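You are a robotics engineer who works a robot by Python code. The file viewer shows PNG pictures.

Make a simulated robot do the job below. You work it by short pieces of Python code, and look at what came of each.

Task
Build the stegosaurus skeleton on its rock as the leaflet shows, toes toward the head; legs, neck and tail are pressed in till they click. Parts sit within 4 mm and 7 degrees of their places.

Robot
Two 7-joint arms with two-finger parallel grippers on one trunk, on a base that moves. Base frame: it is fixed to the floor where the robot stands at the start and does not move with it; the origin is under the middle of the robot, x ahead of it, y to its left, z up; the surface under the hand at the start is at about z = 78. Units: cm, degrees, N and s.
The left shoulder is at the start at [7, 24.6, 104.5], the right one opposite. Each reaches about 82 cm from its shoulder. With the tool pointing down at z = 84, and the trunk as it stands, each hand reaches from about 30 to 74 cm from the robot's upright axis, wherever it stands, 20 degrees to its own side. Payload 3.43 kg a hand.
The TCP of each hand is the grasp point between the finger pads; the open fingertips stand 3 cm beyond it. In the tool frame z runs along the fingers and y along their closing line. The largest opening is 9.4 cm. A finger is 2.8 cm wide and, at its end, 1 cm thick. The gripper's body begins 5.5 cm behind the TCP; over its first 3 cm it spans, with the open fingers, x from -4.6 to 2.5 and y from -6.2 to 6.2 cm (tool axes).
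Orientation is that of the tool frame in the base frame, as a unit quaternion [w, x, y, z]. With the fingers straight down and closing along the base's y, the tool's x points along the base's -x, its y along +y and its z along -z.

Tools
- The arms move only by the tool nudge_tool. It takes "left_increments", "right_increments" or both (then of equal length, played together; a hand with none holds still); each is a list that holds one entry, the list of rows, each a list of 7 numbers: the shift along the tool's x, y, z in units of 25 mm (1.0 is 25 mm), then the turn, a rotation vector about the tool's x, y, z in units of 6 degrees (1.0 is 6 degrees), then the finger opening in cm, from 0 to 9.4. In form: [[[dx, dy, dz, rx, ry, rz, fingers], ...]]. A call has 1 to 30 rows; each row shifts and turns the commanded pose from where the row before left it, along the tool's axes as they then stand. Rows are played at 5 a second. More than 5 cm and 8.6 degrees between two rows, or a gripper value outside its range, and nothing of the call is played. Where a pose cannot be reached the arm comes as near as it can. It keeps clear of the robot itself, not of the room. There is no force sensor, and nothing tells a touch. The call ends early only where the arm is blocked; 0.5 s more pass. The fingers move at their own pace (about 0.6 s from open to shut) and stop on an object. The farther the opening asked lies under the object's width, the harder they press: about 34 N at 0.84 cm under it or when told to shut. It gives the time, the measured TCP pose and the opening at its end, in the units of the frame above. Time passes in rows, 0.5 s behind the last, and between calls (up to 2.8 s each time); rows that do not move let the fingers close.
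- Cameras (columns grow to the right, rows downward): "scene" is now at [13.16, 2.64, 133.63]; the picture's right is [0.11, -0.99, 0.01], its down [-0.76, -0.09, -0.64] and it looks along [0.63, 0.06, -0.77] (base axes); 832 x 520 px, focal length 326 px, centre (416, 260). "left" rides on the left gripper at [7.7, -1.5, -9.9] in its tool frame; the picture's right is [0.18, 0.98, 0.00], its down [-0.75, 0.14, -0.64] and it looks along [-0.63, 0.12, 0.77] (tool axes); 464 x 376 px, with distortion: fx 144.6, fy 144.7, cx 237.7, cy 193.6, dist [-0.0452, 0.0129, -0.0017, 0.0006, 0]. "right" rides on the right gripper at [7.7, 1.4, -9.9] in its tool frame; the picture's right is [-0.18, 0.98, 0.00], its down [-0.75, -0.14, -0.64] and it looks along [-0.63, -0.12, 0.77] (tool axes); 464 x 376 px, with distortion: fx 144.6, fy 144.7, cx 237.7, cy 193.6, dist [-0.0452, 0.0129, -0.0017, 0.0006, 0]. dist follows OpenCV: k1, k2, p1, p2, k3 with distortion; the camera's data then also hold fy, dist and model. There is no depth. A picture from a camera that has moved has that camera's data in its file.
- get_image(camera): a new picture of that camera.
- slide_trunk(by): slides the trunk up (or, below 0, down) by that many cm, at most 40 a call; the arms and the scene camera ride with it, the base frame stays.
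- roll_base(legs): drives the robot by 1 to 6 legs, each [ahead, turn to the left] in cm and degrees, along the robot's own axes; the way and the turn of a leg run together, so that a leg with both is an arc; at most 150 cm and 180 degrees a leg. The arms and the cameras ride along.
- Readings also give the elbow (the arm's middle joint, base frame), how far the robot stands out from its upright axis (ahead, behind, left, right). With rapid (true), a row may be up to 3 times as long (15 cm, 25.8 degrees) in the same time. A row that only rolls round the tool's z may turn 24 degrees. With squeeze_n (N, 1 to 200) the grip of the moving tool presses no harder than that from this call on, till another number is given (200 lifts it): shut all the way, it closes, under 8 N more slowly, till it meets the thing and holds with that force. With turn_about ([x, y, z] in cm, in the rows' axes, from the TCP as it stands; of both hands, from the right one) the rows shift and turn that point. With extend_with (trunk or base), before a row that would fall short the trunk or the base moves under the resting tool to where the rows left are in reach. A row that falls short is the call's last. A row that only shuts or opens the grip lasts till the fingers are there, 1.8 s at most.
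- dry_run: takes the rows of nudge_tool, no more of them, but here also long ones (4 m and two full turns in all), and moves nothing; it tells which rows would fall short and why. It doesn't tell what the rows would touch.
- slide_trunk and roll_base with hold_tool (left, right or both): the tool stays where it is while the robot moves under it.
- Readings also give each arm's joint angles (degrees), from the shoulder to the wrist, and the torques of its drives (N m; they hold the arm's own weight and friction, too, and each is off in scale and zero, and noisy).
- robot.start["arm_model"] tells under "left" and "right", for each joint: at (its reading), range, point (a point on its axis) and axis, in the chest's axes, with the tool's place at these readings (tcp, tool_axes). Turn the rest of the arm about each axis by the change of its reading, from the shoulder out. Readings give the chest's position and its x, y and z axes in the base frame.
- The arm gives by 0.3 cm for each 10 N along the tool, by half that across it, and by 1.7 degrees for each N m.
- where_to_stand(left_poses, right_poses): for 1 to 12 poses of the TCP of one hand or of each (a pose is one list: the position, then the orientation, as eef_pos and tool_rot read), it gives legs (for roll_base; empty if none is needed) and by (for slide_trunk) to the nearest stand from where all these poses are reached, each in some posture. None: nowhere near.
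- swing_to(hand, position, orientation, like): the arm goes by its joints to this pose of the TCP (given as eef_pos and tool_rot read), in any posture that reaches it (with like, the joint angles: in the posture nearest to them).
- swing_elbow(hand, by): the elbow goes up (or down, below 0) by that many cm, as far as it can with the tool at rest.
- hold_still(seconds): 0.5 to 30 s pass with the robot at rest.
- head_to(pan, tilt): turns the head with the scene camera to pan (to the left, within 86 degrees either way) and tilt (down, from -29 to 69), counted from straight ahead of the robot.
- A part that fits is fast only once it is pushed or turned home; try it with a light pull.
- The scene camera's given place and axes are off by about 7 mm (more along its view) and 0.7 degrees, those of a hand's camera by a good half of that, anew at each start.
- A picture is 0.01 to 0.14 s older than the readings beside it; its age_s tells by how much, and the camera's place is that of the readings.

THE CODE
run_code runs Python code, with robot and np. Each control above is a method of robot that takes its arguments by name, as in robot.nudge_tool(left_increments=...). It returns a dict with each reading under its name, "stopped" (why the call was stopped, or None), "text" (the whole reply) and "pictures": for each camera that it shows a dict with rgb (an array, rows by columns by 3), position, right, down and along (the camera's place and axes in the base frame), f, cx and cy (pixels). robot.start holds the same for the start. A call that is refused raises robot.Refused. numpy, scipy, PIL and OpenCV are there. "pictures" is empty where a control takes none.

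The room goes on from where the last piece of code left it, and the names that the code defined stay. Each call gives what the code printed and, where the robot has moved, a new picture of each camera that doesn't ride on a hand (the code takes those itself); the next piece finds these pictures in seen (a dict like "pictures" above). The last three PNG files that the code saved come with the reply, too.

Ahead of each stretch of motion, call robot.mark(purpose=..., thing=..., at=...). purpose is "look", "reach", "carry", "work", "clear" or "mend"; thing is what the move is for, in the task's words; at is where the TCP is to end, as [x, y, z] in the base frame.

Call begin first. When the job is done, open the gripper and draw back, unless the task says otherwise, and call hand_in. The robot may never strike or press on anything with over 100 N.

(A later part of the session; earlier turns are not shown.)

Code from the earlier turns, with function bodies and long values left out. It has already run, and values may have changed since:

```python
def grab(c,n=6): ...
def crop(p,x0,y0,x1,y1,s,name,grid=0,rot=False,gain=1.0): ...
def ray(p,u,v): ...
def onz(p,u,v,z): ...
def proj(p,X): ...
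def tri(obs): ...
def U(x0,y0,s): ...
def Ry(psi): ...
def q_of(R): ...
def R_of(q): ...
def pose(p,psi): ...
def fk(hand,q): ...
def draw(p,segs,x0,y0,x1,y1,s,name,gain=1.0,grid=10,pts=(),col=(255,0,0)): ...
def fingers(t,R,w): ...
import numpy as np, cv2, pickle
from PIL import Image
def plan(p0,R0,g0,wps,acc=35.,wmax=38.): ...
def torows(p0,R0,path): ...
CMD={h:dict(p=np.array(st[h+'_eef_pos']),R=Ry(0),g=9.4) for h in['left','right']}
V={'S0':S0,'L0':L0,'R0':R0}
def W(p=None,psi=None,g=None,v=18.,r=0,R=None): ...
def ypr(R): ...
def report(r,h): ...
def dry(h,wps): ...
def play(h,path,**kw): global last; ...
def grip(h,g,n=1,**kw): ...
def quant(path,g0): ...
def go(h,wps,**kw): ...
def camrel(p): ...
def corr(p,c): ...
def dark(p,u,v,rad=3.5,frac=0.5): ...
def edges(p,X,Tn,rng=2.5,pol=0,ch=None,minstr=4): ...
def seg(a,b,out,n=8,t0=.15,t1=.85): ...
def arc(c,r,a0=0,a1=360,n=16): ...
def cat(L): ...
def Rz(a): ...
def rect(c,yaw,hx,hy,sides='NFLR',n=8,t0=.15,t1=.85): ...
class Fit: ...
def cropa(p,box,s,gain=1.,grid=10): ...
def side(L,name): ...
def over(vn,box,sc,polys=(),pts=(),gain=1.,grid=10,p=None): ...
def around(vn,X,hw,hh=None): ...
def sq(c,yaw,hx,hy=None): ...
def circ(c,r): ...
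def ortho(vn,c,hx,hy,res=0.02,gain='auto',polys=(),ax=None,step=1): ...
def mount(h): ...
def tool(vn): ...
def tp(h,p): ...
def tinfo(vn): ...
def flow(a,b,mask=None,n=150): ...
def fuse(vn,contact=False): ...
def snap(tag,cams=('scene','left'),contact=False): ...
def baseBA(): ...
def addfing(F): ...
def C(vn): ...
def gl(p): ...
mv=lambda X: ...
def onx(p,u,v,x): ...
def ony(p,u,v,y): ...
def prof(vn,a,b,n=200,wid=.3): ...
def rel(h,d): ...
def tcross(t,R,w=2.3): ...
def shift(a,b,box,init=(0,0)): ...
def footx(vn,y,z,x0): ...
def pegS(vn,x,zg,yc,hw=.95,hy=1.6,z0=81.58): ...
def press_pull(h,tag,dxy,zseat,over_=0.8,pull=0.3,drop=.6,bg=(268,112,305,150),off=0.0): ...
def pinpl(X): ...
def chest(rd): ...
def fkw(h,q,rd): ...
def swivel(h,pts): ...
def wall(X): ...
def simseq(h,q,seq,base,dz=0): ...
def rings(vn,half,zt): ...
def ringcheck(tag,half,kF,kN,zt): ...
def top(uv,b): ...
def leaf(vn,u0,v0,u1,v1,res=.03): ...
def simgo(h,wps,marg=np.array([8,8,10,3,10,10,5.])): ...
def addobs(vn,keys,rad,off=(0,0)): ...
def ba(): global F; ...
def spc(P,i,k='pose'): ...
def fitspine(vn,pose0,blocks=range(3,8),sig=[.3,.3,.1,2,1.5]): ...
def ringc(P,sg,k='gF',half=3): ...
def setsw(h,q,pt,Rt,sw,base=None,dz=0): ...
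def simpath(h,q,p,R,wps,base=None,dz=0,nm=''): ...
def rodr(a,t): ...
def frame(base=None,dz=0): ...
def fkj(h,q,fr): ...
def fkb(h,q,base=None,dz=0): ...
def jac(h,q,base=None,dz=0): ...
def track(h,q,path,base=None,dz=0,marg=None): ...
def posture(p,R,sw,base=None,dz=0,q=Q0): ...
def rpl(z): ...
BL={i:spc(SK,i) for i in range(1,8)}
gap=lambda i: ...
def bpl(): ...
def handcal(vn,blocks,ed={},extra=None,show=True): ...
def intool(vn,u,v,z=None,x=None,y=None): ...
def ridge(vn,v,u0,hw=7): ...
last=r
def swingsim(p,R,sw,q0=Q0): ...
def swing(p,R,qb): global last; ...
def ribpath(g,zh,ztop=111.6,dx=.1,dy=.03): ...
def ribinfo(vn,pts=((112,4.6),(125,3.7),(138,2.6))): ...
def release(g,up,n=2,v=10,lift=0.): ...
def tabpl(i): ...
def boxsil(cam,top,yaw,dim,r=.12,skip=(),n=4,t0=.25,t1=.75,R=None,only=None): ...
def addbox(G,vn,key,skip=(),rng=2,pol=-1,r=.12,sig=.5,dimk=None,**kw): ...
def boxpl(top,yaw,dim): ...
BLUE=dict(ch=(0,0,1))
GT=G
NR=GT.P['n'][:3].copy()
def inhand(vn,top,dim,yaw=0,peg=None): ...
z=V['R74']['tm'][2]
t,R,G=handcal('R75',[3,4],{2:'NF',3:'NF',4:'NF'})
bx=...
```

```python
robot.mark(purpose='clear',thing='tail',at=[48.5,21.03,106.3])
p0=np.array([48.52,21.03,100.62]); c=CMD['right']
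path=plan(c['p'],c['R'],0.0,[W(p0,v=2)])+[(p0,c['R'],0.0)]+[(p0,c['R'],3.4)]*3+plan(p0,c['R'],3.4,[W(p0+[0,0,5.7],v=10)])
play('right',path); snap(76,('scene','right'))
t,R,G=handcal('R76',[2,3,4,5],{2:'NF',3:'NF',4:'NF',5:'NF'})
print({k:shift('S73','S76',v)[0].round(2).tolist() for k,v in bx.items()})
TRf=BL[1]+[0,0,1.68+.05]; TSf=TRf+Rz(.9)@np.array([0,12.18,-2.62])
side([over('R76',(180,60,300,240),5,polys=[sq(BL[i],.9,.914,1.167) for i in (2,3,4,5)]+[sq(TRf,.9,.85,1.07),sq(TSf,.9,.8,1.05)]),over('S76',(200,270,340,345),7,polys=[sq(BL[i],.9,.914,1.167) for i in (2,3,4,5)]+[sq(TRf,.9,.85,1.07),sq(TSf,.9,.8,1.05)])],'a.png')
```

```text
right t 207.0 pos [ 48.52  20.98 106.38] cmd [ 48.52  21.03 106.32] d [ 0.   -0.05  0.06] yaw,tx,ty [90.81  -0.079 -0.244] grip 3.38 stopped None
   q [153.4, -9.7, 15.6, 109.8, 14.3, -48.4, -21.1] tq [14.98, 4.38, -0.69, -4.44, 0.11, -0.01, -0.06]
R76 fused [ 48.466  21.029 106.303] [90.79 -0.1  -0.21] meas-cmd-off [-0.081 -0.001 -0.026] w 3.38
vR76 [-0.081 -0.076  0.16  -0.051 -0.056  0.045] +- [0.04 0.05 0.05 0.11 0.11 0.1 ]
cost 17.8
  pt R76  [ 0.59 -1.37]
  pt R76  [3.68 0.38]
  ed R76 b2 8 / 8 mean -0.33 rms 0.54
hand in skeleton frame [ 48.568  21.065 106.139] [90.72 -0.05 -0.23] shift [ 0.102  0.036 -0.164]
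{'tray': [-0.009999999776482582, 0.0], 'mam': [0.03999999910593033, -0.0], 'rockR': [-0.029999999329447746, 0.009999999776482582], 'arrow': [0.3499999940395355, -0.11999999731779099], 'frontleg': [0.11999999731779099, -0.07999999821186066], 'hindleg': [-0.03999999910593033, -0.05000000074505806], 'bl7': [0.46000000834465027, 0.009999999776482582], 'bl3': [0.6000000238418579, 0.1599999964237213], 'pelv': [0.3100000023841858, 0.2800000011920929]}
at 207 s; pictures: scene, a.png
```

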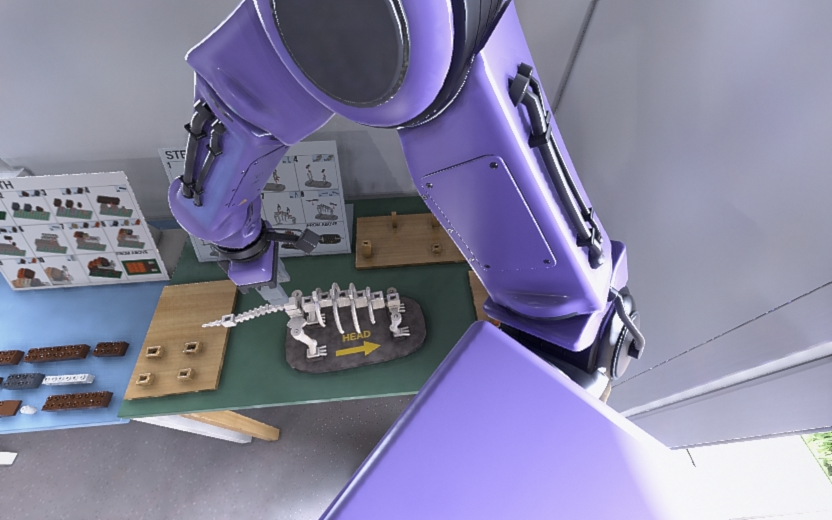

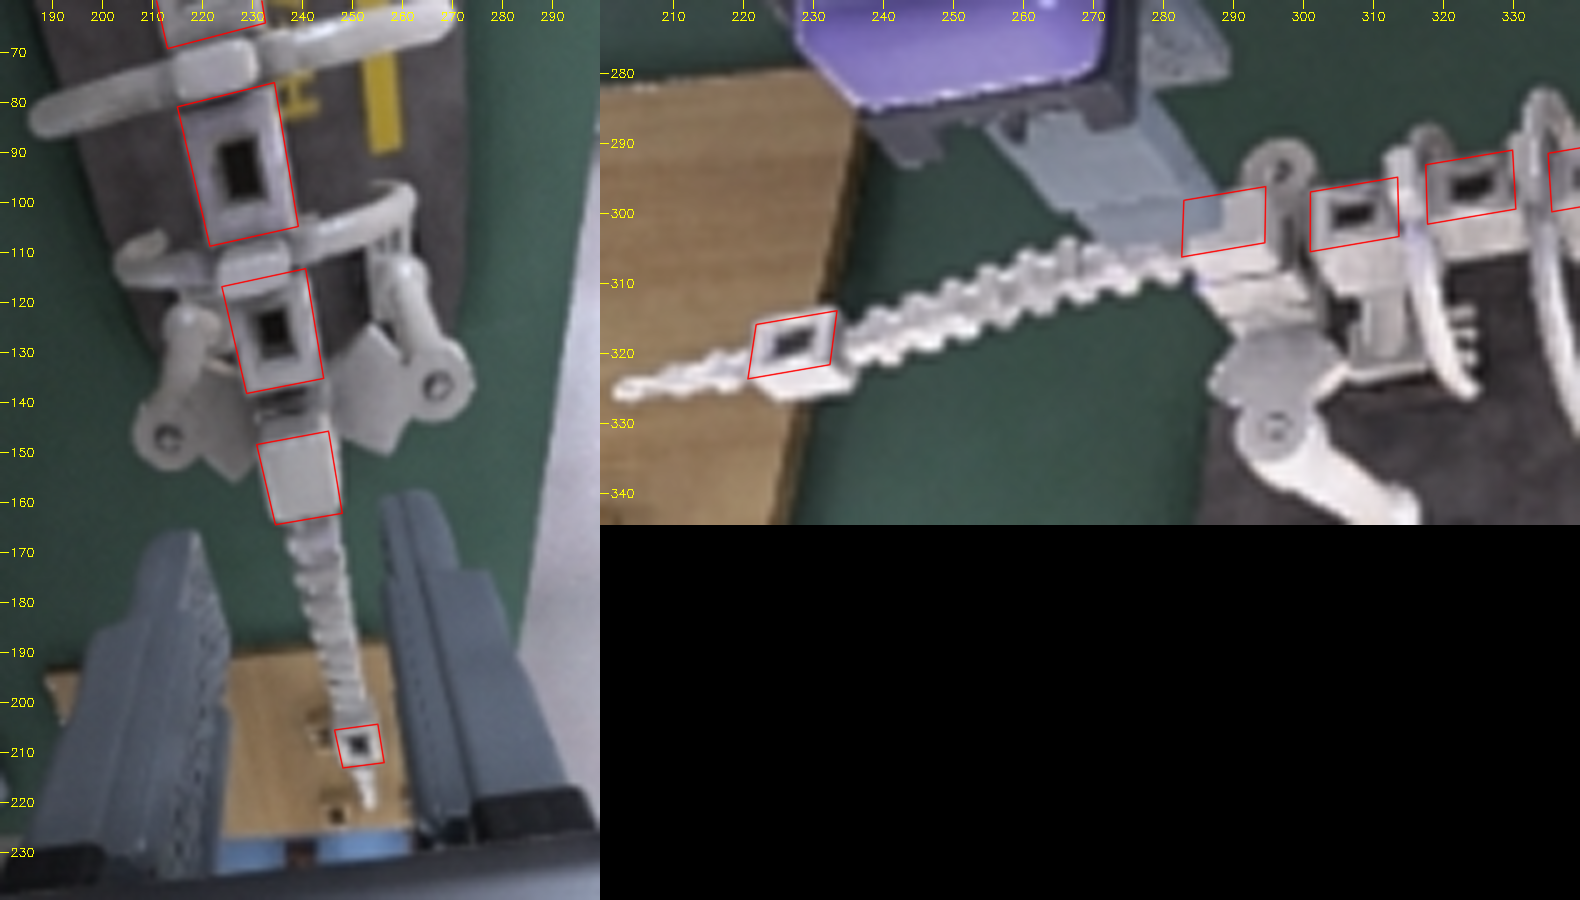

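```python
print(robot.start['arm_model']['right']['range'])
qb=swingsim(NR+[0,0,6.2],Ry(-95.4),3)
q,p_,R_=simpath('right',qb,NR+[0,0,6.2],Ry(-95.4),[W(NR+[0,0,1.7],v=6)],nm='down')
q,p_,R_=simpath('right',q,p_,R_,[W(NR+[0,0,4],v=4),W(NR+[0,0,14],v=12,r=7),W((56,-2,101.5),v=18,r=6),W(BL[7]+[0,0,8],-89.1,v=16,r=1.6),W(BL[7]+[0,0,5.7],v=6)],nm='carry')
q,p_,R_=simpath('right',q,p_,R_,[W(BL[7]+[0,0,2.6],v=6)],nm='press')
```

```text
[[-66.0, 170.0], [-23.0, 147.0], [-147.0, 147.0], [2.0, 144.0], [-164.0, 164.0], [-164.0, 164.0], [-172.0, 172.0]]
from [153.4  -9.7  15.6 109.8  14.3 -48.4 -21.1] to [140.  40. -33. 103.  -0. -27.  99.]
   [ 48.6  21.1 106.1] [91. -0. -0.] elbow [ 35.   1. 148.] wall 43.3 65.1
   [ 53.7  19.1 106.3] [68.  3. -0.] elbow [ 38.  -1. 148.] wall 41.6 63.5
   [ 58.6  15.9 105.7] [44.  6. -1.] elbow [ 41.  -4. 148.] wall 39.7 60.8
   [ 62.8  11.6 104.4] [20.  7. -2.] elbow [ 44.  -6. 147.] wall 37.7 56.9
   [ 66.3   6.4 102.4] [-3.  8. -3.] elbow [ 46.  -8. 146.] wall 35.4 52.1
   [68.6  0.4 99.7] [-27.   7.  -3.] elbow [ 48. -11. 144.] wall 33.1 46.3
   [69.7 -6.1 96.7] [-50.   5.  -3.] elbow [ 50. -13. 142.] wall 30.6 39.9
   [ 69.4 -13.1  93.3] [-73.   3.  -2.] elbow [ 51. -16. 141.] wall 28.1 32.9
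   [ 67.6 -20.2  90. ] [-95.   0.  -0.] elbow [ 52. -19. 139.] wall 25.3 25.6
  down   n5 q [131.  44. -28.  98.  -2. -23.  98.] j1max 139 j2min 41 |j6|min 23 j7max 99 j4max 102 elb [ 53. -19. 135.] sw 3 d 45.5 wall 25.3
  carry  n20 q [157.  -1.  -5. 140.  13. -20. 122.] j1max 161 j2min -1 |j6|min 20 j7max 123 j4max 140 elb [ 38.  -4. 149.] sw -2 d 45.3 wall 25.3
  press  n4 q [150.   1.  -4. 138.  12. -13. 120.] j1max 156 j2min -0 |j6|min 13 j7max 122 j4max 140 elb [ 41.  -3. 147.] sw -2 d 28.2 wall 38.8
at 207 s; pictures: none, as the robot has not moved
```

```python
robot.mark(purpose='reach',thing='neck',at=[float(x) for x in (NR+[0,0,1.7]).round(2)])
swing(NR+[0,0,6.2],Ry(-95.4),qb); snap(77,('scene','right'))
G=Fit(); G.par('n',GT.P['n'],[.3,.3,.15,.3]); G.par('nd',[1.72,2.12,1.68],.05)
for vn in ['R45','R46','R52','R53','R58','R77']:
    G.par('v'+vn,GT.P.get('v'+vn,np.zeros(6)),[.05]*3+[.08]*3); addbox(G,vn,'n',skip=('RB',) if vn!='R77' else ('RT',),**BLUE)
G.solve((1.3,1,.7)); G.show(['n','nd','vR77'],thr=.6); GN=G
t,R=tool(corr(V['R77'],G.P['vR77'])); print('root in tool',R.T@(G.P['n'][:3]-t))
side([over('R77',(190,90,290,220),7,polys=boxpl(G.P['n'][:3],-5.4,G.P['nd'])),G.view('R77',(190,90,290,220),7)],'a.png')
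Image.fromarray(cropa(V['R77'],(0,0,464,376),3,grid=50)).save('b.png')
```

```text
right t 209.8 pos [ 67.51 -20.25  90.  ] cmd [ 67.555 -20.192  89.973] d [-0.045 -0.058  0.027] yaw,tx,ty [-95.352   0.008   0.162] grip 3.38 stopped None
   q [138.6, 39.2, -33.5, 102.1, 3.4, -27.1, 95.7] tq [12.46, -8.55, -0.15, -2.42, 0.07, 0.17, -0.14]
   elbow [50.7, -18.99, 138.76]
R77 fused [ 67.511 -20.227  89.997] [-95.3    0.08   0.18] meas-cmd-off [-0.066 -0.053  0.035] w 3.38
n [ 67.547 -20.214  83.825  -5.528] +- [0.03 0.03 0.08 0.26]
nd [1.738 2.09  1.684] +- [0.01 0.02 0.05]
vR77 [ 0.03  -0.014 -0.018  0.015  0.029  0.002] +- [0.03 0.04 0.05 0.08 0.07 0.08]
cost 12.1
  ed R52 nNR 4 / 4 mean 0.49 rms 0.59
  ed R77 nFR 4 / 4 mean 0.61 rms 0.66
root in tool [-0.009  0.011  6.175]
at 210 s; pictures: scene, a.png, b.png
```

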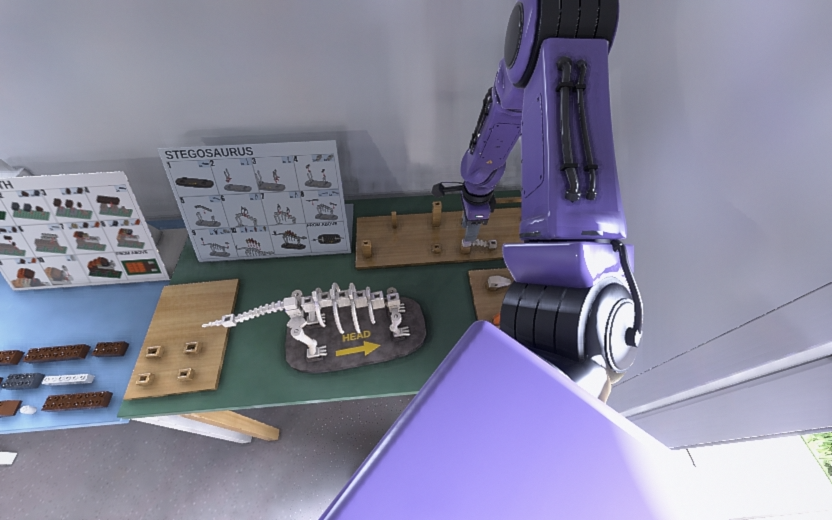

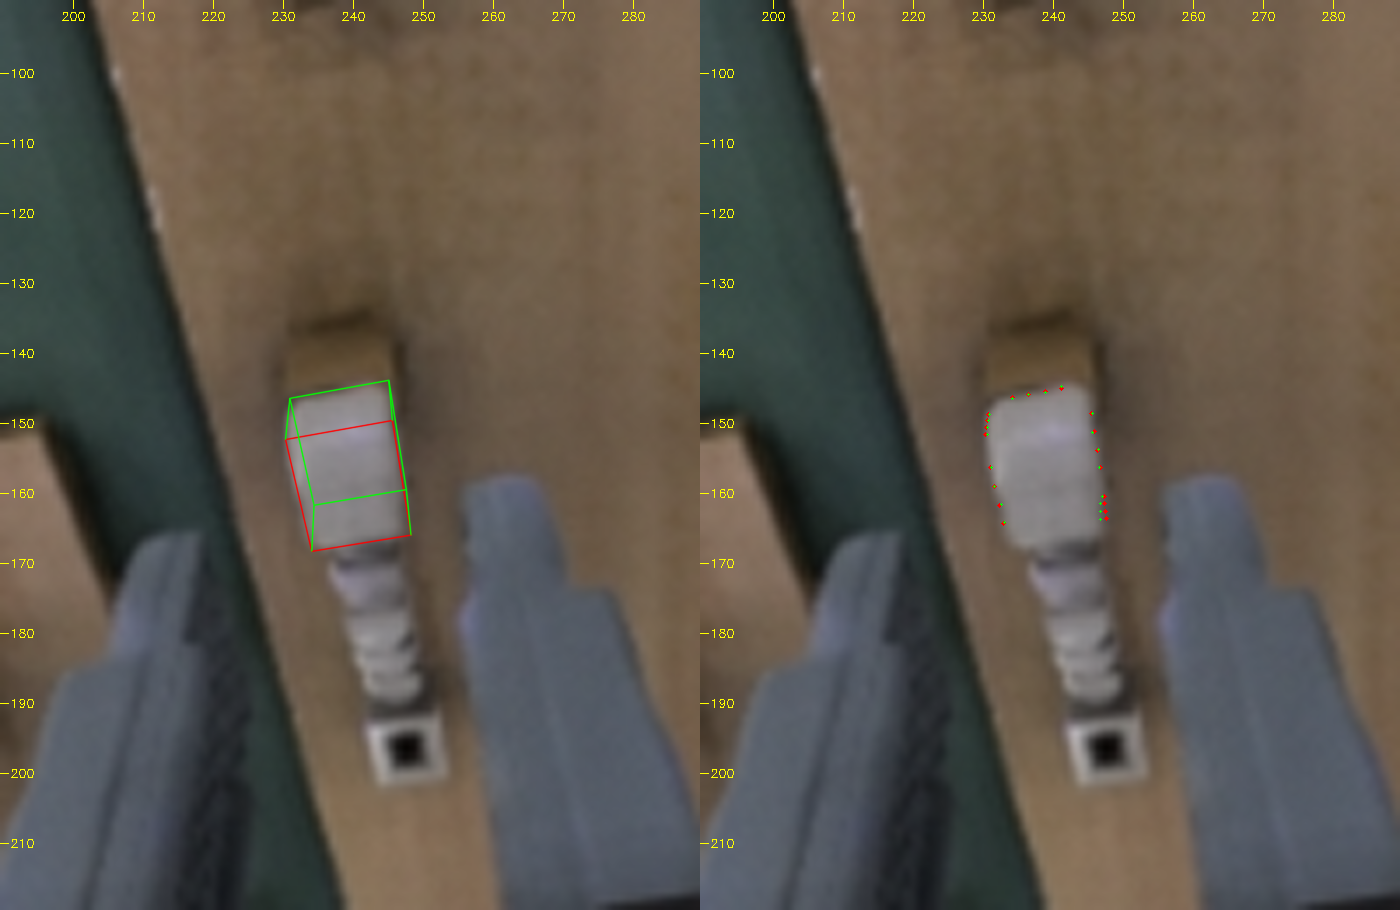

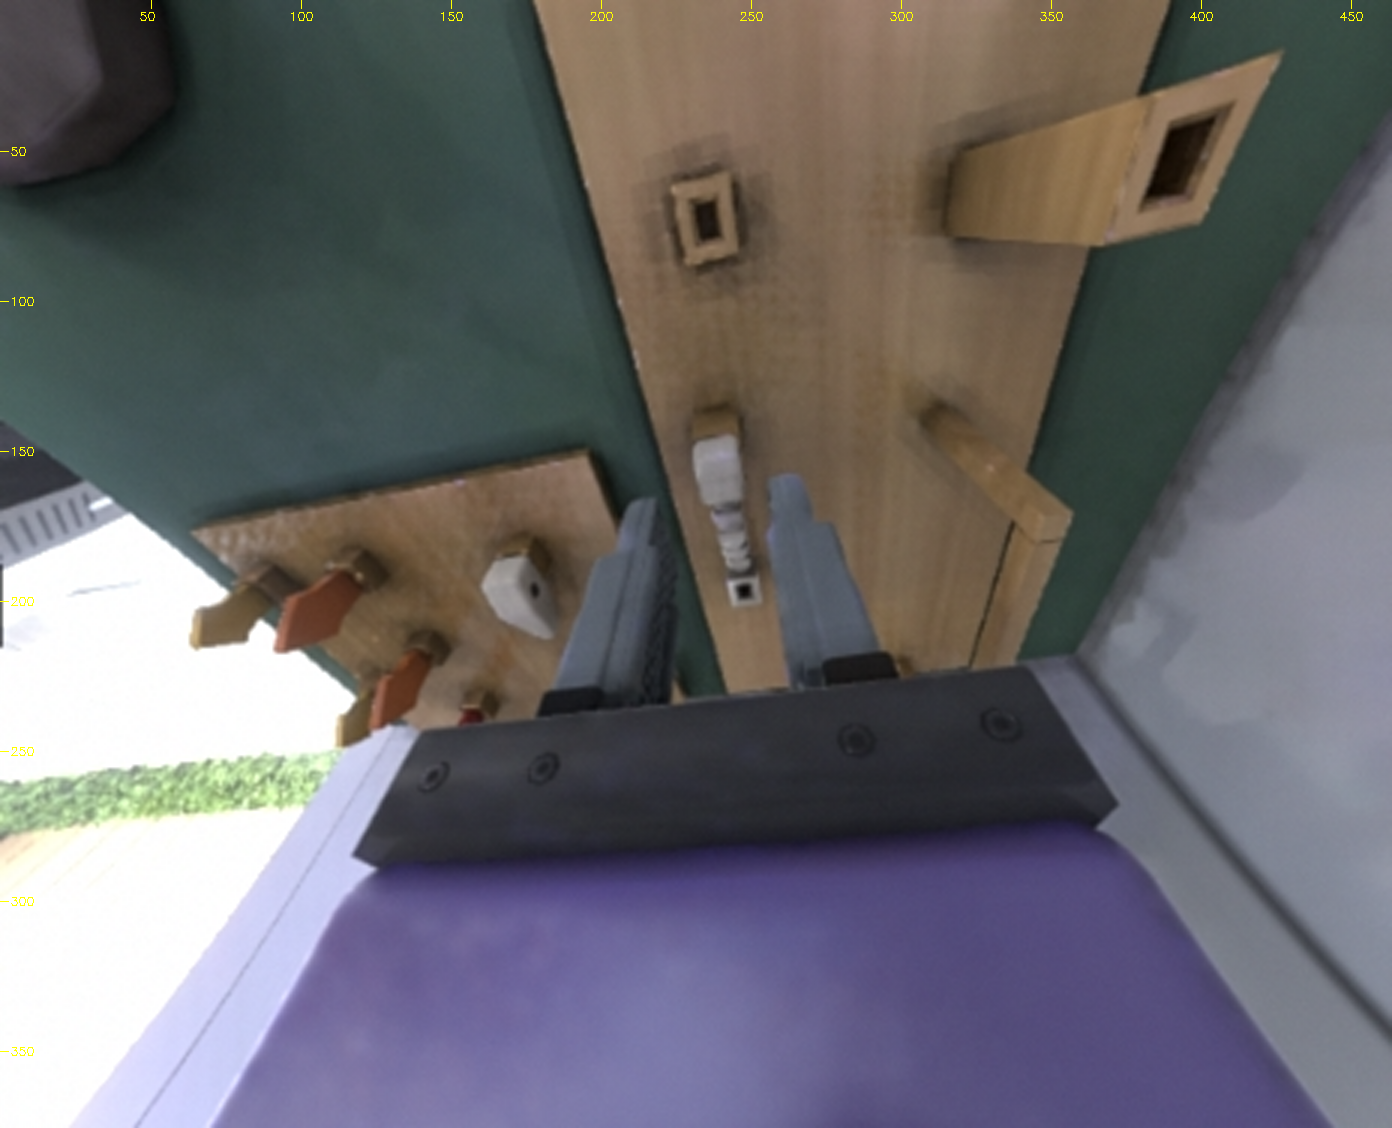

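```python
NR=GN.P['n'][:3].copy()
go('right',[W(rel('right',(0,0,-4.5)),v=6)]); snap(78,('right',))
grip('right',0.0); snap(79,('scene','right'))
for vn in ('R78','R79'):
    G=Fit(); G.par('t',GN.P['n'],[.3,.3,.05,.3]); G.par('td',[1.73,2.12,1.68],.02); addbox(G,vn,'t',skip=('RT',) if vn=='R78' else ('R','N','F'),**BLUE); G.solve((1.3,1,.7)); G.show(['t'],thr=.6)
    t,R=tool(vn); print('root in tool',R.T@(G.P['t'][:3]-t))
side([over(vn,(200,130,280,230),7,gain=1.3) for vn in ('R72','R78','R79')],'a.png')
ZN=BL[7][2]+3.38
wps=[W(rel('right',(0,0,2.2)),v=4),W(rel('right',(0,0,14)),v=13,r=7),W((57,-2,101.6),v=18,r=6),W((BL[7][0]+.04,BL[7][1]-.15,101.6),-89.1,v=14,r=1.4),W((BL[7][0]+.04,BL[7][1]-.1,ZN+2.4),v=6)]
simpath('right',np.array(last['right_joint angles']),CMD['right']['p'],CMD['right']['R'],wps); dry('right',wps); dry('right',wps+[W((BL[7][0]+.04,BL[7][1]-.1,ZN-.8),v=3)])
```

```text
right t 211.4 pos [ 67.49 -20.18  85.41] cmd [ 67.555 -20.192  85.473] d [-0.065  0.012 -0.063] yaw,tx,ty [-95.268   0.007   0.162] grip 3.38 stopped None
   q [129.2, 43.0, -27.5, 97.4, 3.0, -23.2, 94.3] tq [13.68, -6.76, -0.75, -1.82, 0.01, 0.18, -0.14]
R78 fused [ 67.515 -20.167  85.413] [-95.29   0.04   0.14] meas-cmd-off [-0.06   0.037 -0.091] w 3.38
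right t 212.0 pos [ 67.48 -20.23  85.39] cmd [ 67.555 -20.192  85.473] d [-0.075 -0.038 -0.083] yaw,tx,ty [-95.268   0.007   0.162] grip 1.67 stopped None
   q [129.3, 42.9, -27.7, 97.6, 3.0, -23.2, 94.2] tq [13.39, -7.09, -0.46, -2.03, 0.05, 0.06, -0.1]
R79 fused [ 67.5   -20.219  85.42 ] [-95.26   0.04   0.16] meas-cmd-off [-0.083 -0.041 -0.079] w 1.67
t [ 67.486 -20.323  83.822  -5.473] +- [0.02 0.04 0.05 0.3 ]
cost 5.9
  ed R78 tNT 1 / 4 mean 1.24 rms 1.24
  ed R78 tFB 2 / 4 mean 0.93 rms 1.08
  ed R78 tFR 1 / 4 mean -0.91 rms 0.91
root in tool [-0.159 -0.011  1.591]
t [ 67.538 -20.302  83.826  -5.525] +- [0.3  0.05 0.05 0.3 ]
cost 0.1
root in tool [-0.08   0.05   1.594]
         n20 q [157.  -2.  -5. 140.  18. -20. 118.] j1max 161 j2min -3 |j6|min 20 j7max 119 j4max 140 elb [ 37.  -4. 149.] sw -4 d 45.3 wall 25.8
20 rows: every row is in reach
25 rows: every row is in reach
at 212 s; pictures: scene, a.png
```

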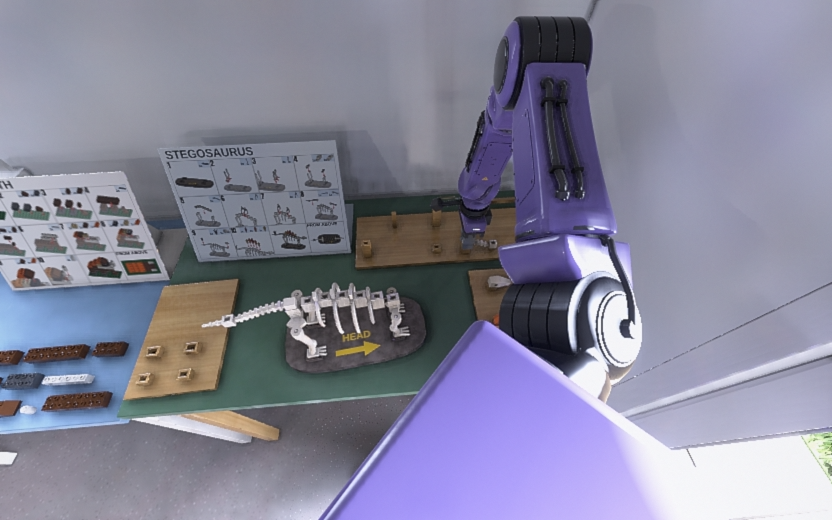

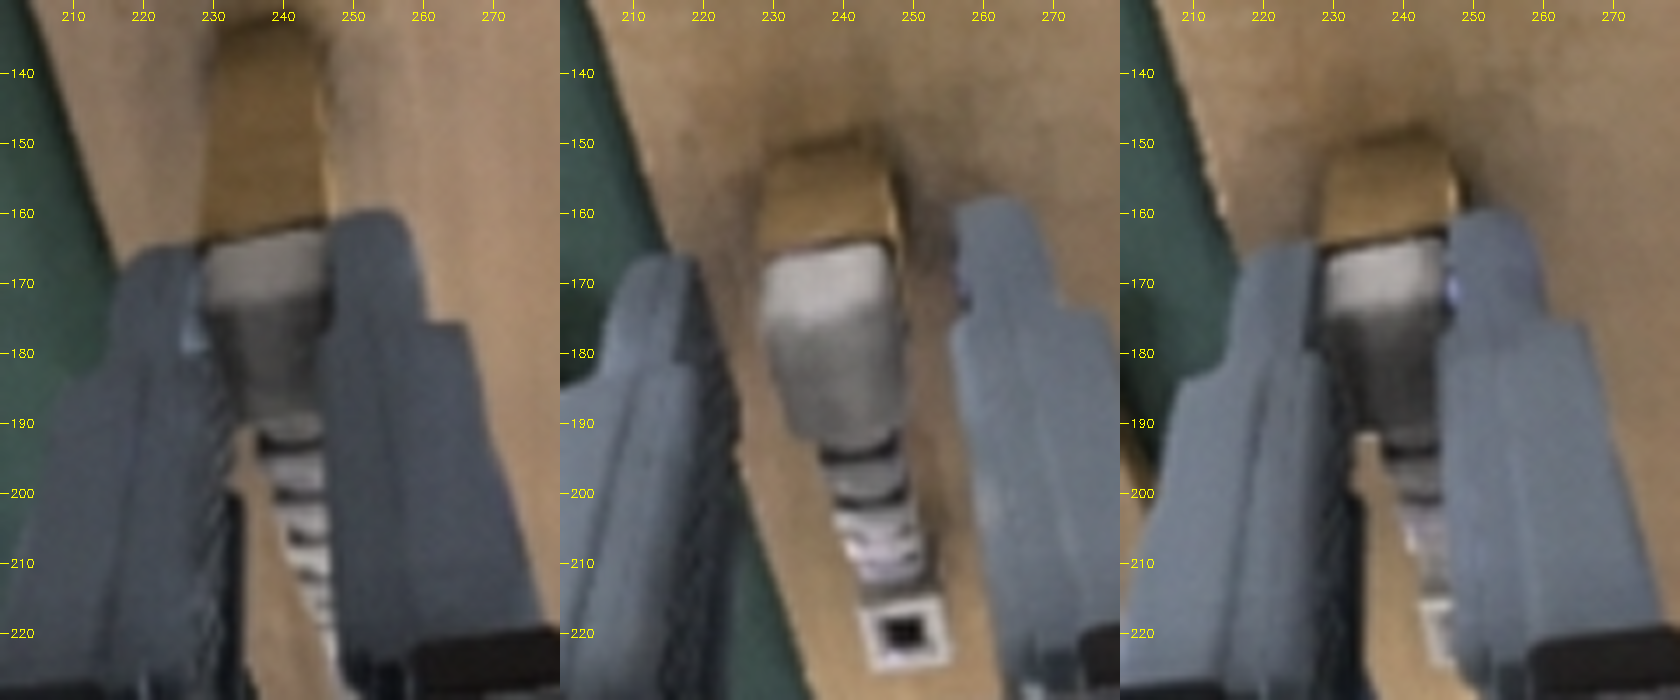

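```python
robot.mark(purpose='carry',thing='neck',at=[48.8,1.82,round(float(ZN),2)])
wps=[W(rel('right',(0,0,2.2)),v=4),W(rel('right',(0,0,14)),v=13,r=7),W((57,-2,101.6),v=18,r=6),W((BL[7][0]-.02,BL[7][1]-.03,101.6),-89.1,v=14,r=1.4),W((BL[7][0]-.02,BL[7][1]-.03,ZN+2.4),v=6)]
go('right',wps); snap(80,('scene','right')); print(last['right_elbow'])
t,R,G=handcal('R80',[4,5,6],{4:'NF',5:'NF',6:'NF'}); print(t-BL[7])
side([over('R80',(180,60,300,240),5,polys=[sq(BL[i],.9,.914,1.167) for i in (7,6,5,4)]),over('S80',(340,240,480,350),7)],'a.png')
side([over('R80',(222,140,258,180),20,gain=1.2),over('R80',(222,140,258,180),20,gain=1.2,polys=[sq(BL[7],.9,.914,1.167),sq(BL[7]-[0,0,.2],.9,.33,.53)]+inhand('R80',(-.09,0,1.59),(2.12,1.7,1.68),peg=(1.0,.6,1.45)))],'b.png')
```

```text
right t 216.6 pos [48.73  1.71 99.42] cmd [48.778  1.789 99.403] d [-0.048 -0.079  0.017] yaw,tx,ty [-89.028  -0.079  -0.244] grip 1.67 stopped None
   q [156.7, -1.3, -4.9, 139.8, 16.0, -19.5, 119.2] tq [12.79, 1.06, -1.09, -1.4, 0.01, 0.16, -0.13]
R80 fused [48.739  1.792 99.418] [-89.     0.06  -0.16] meas-cmd-off [-0.058  0.006  0.024] w 1.67
[36.62, -5.1, 149.62]
vR80 [-0.024 -0.008 -0.076  0.007  0.003 -0.012] +- [0.03 0.04 0.04 0.11 0.11 0.11]
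cost 12.5
  pt R80  [-2.59  0.02]
  ed R80 b4 5 / 8 mean 0.19 rms 0.44
  ed R80 b5 7 / 8 mean -0.07 rms 0.56
  ed R80 b6 2 / 8 mean -0.56 rms 0.57
hand in skeleton frame [48.725  1.851 99.471] [-88.99   0.06  -0.15] shift [-0.014  0.059  0.052]
[-0.073  0.033  5.848]
at 217 s; pictures: scene, a.png, b.png
```

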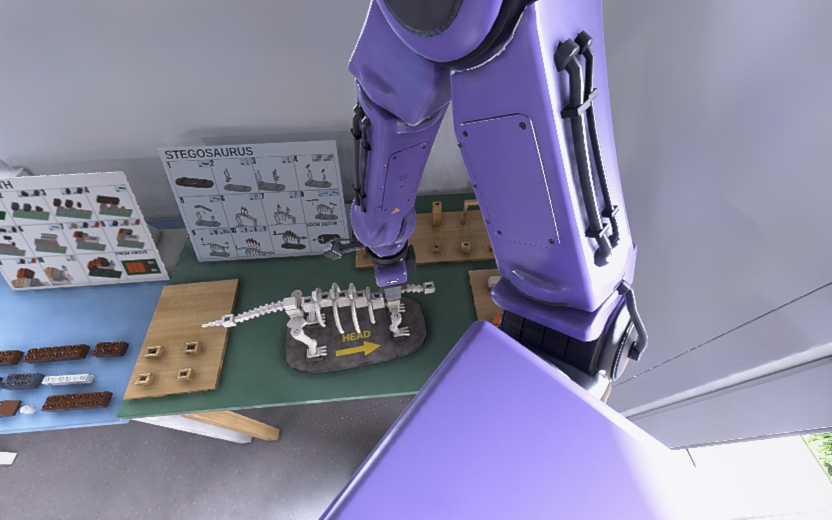

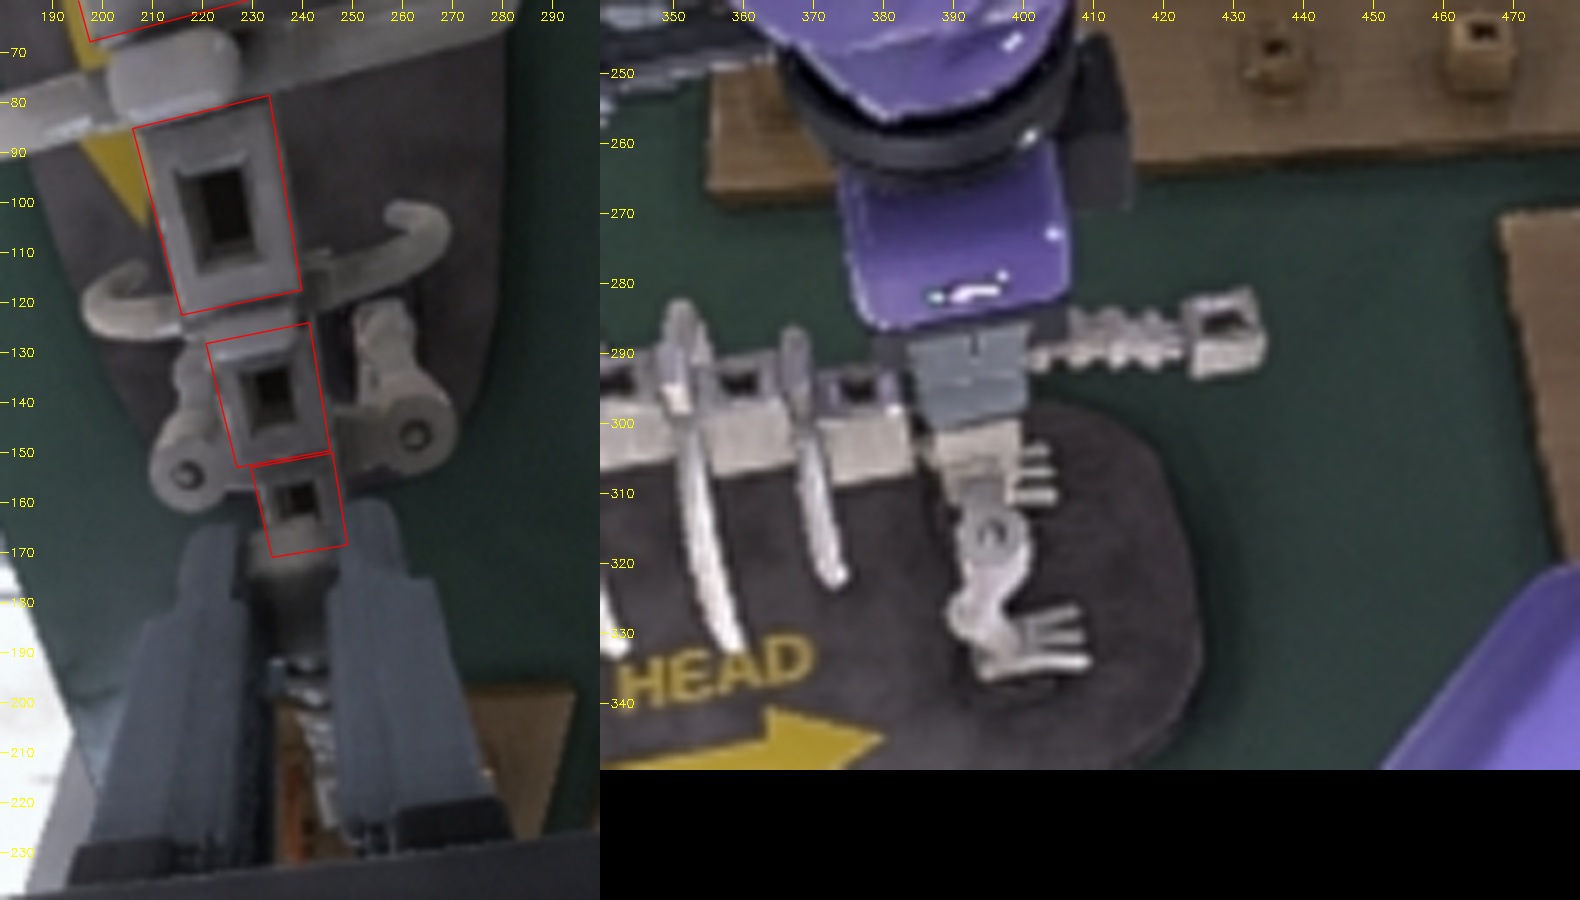

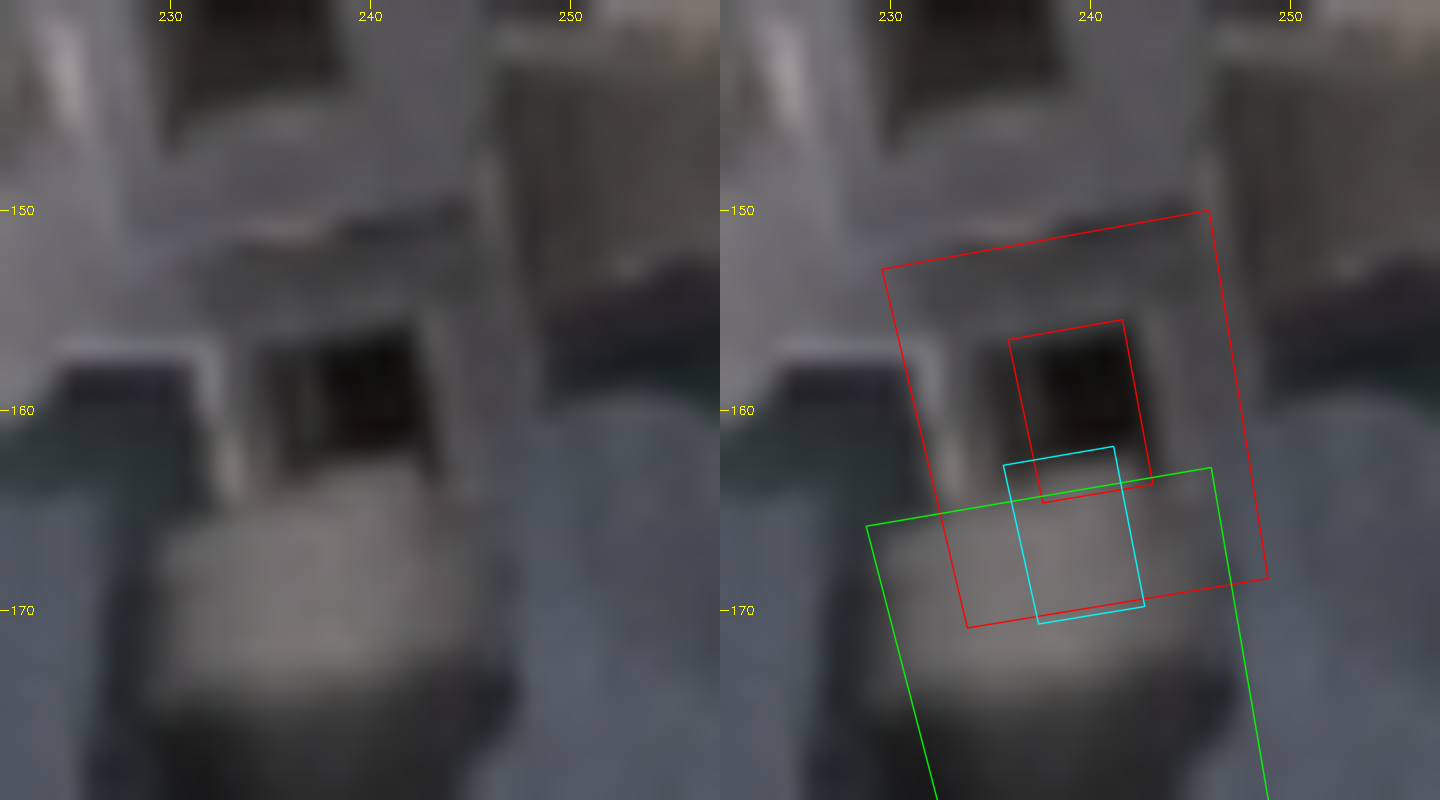

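```python
robot.mark(purpose='work',thing='neck',at=[48.88,1.84,round(float(ZN),2)])
p0=rel('right',(.11,.05,0))
go('right',[W(p0+[0,0,-.5],v=3,r=.3),W((p0[0],p0[1],96.13),v=1.7)]); snap(81,('scene','right'),contact=True)
t,R,G=handcal('R81',[5],{4:'NF',5:'NF',6:'NF'}); print(t-BL[7],ZN)
side([over('R81',(195,90,295,200),8,polys=[sq(BL[i],.9,.914,1.167) for i in (7,6,5)],gain=1.5),over('S81',(340,260,460,350),7)],'a.png')
```

```text
right t 218.9 pos [48.77  1.94 96.98] cmd [48.888  1.839 96.13 ] d [-0.118  0.101  0.85 ] yaw,tx,ty [-89.028  -0.076  -0.568] grip 1.67 stopped None
   q [150.0, 0.0, -5.0, 137.4, 15.2, -14.2, 116.8] tq [6.49, 2.0, 1.6, 1.2, 0.22, -0.31, -0.16]
R81 fused [48.754  1.931 96.973] [-89.03   0.    -0.56] meas-cmd-off [-0.134  0.092  0.843] w 1.67
vR81 [-0.039 -0.172  0.247 -0.017 -0.071  0.044] +- [0.02 0.03 0.05 0.12 0.1  0.12]
cost 12.3
  pt R81  [ 2.15 -0.05]
hand in skeleton frame [48.698  1.91  96.675] [-89.11  -0.01  -0.54] shift [-0.056 -0.021 -0.298]
[-0.1    0.091  3.052] 97.00259283899872
at 219 s; pictures: scene, a.png
```

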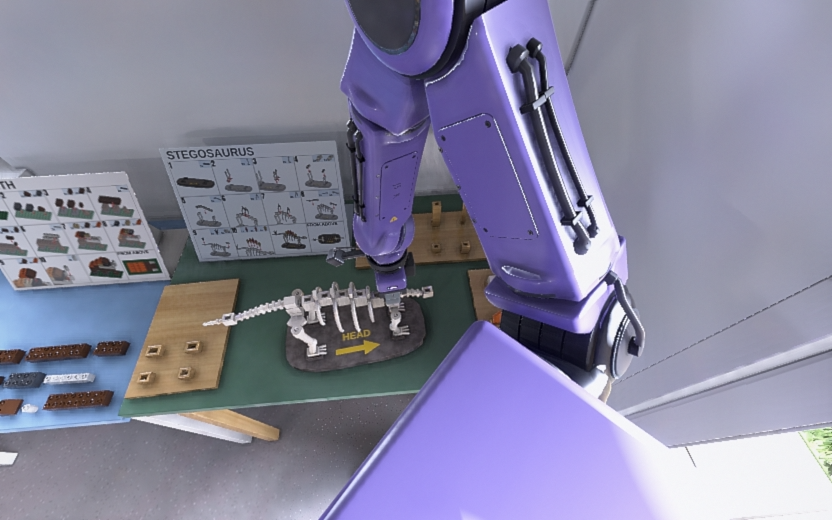

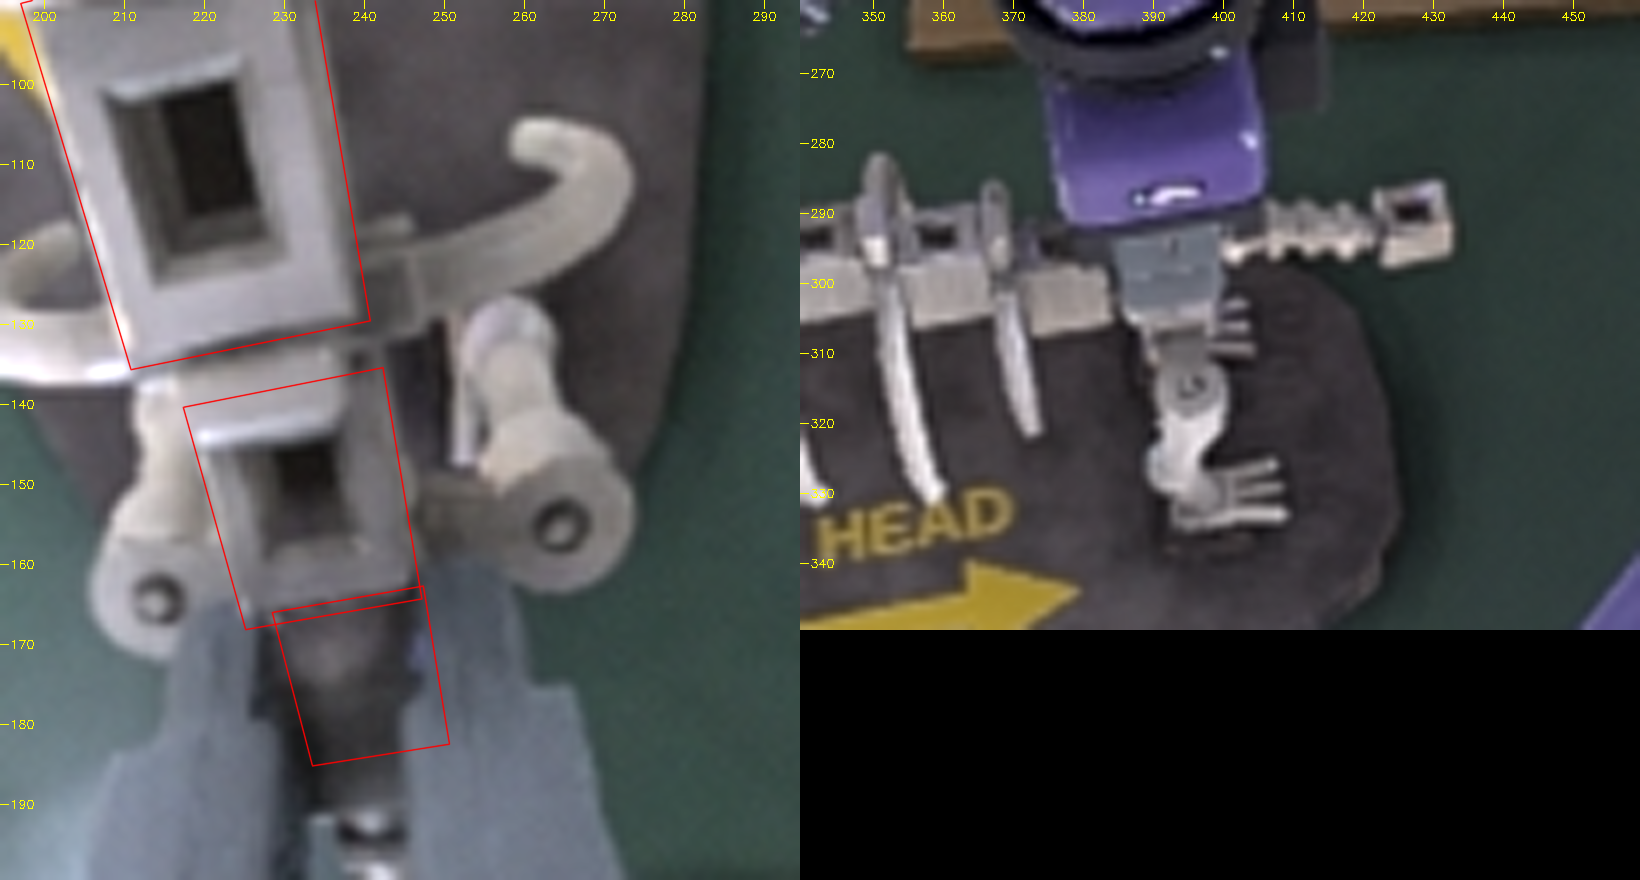

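```python
z=V['R81']['tm'][2]
go('right',[W((CMD['right']['p'][0]-.04,CMD['right']['p'][1],z+.33),v=2)]); snap(82,('scene','right'),contact=True)
print('block6',shift('R81','R82',(218,134,248,164)),'block5',shift('R81','R82',(200,90,240,130)),'rings',shift('R81','R82',(252,143,277,166)),shift('R81','R82',(203,152,218,175)),'rock',shift('R81','R82',(255,40,295,95)))
side([over(vn,(195,100,295,200),8,gain=1.4) for vn in ('R81','R82')],'a.png')
side([over(vn,(350,270,450,345),8) for vn in ('S81','S82')],'b.png')
```

```text
right t 220.3 pos [48.72  1.87 97.38] cmd [48.848  1.839 97.303] d [-0.128  0.031  0.077] yaw,tx,ty [-88.948  -0.241  -0.245] grip 1.67 stopped None
   q [151.5, -0.9, -4.7, 138.3, 15.8, -15.3, 117.4] tq [13.61, 0.37, -1.45, -0.9, 0.06, -0.06, -0.13]
R82 fused [48.703  1.862 97.349] [-88.97  -0.24  -0.2 ] meas-cmd-off [-0.145  0.024  0.046] w 1.67
block6 (array([ 0.01, -0.13], dtype=float32), 0.991) block5 (array([-0.05, -0.12], dtype=float32), 0.998) rings (array([ 0.2, -1.4], dtype=float32), 0.959) (array([ 0.42, -1.35], dtype=float32), 0.982) rock (array([-0.01, -0.15], dtype=float32), 0.998)
at 220 s; pictures: scene, a.png, b.png
```

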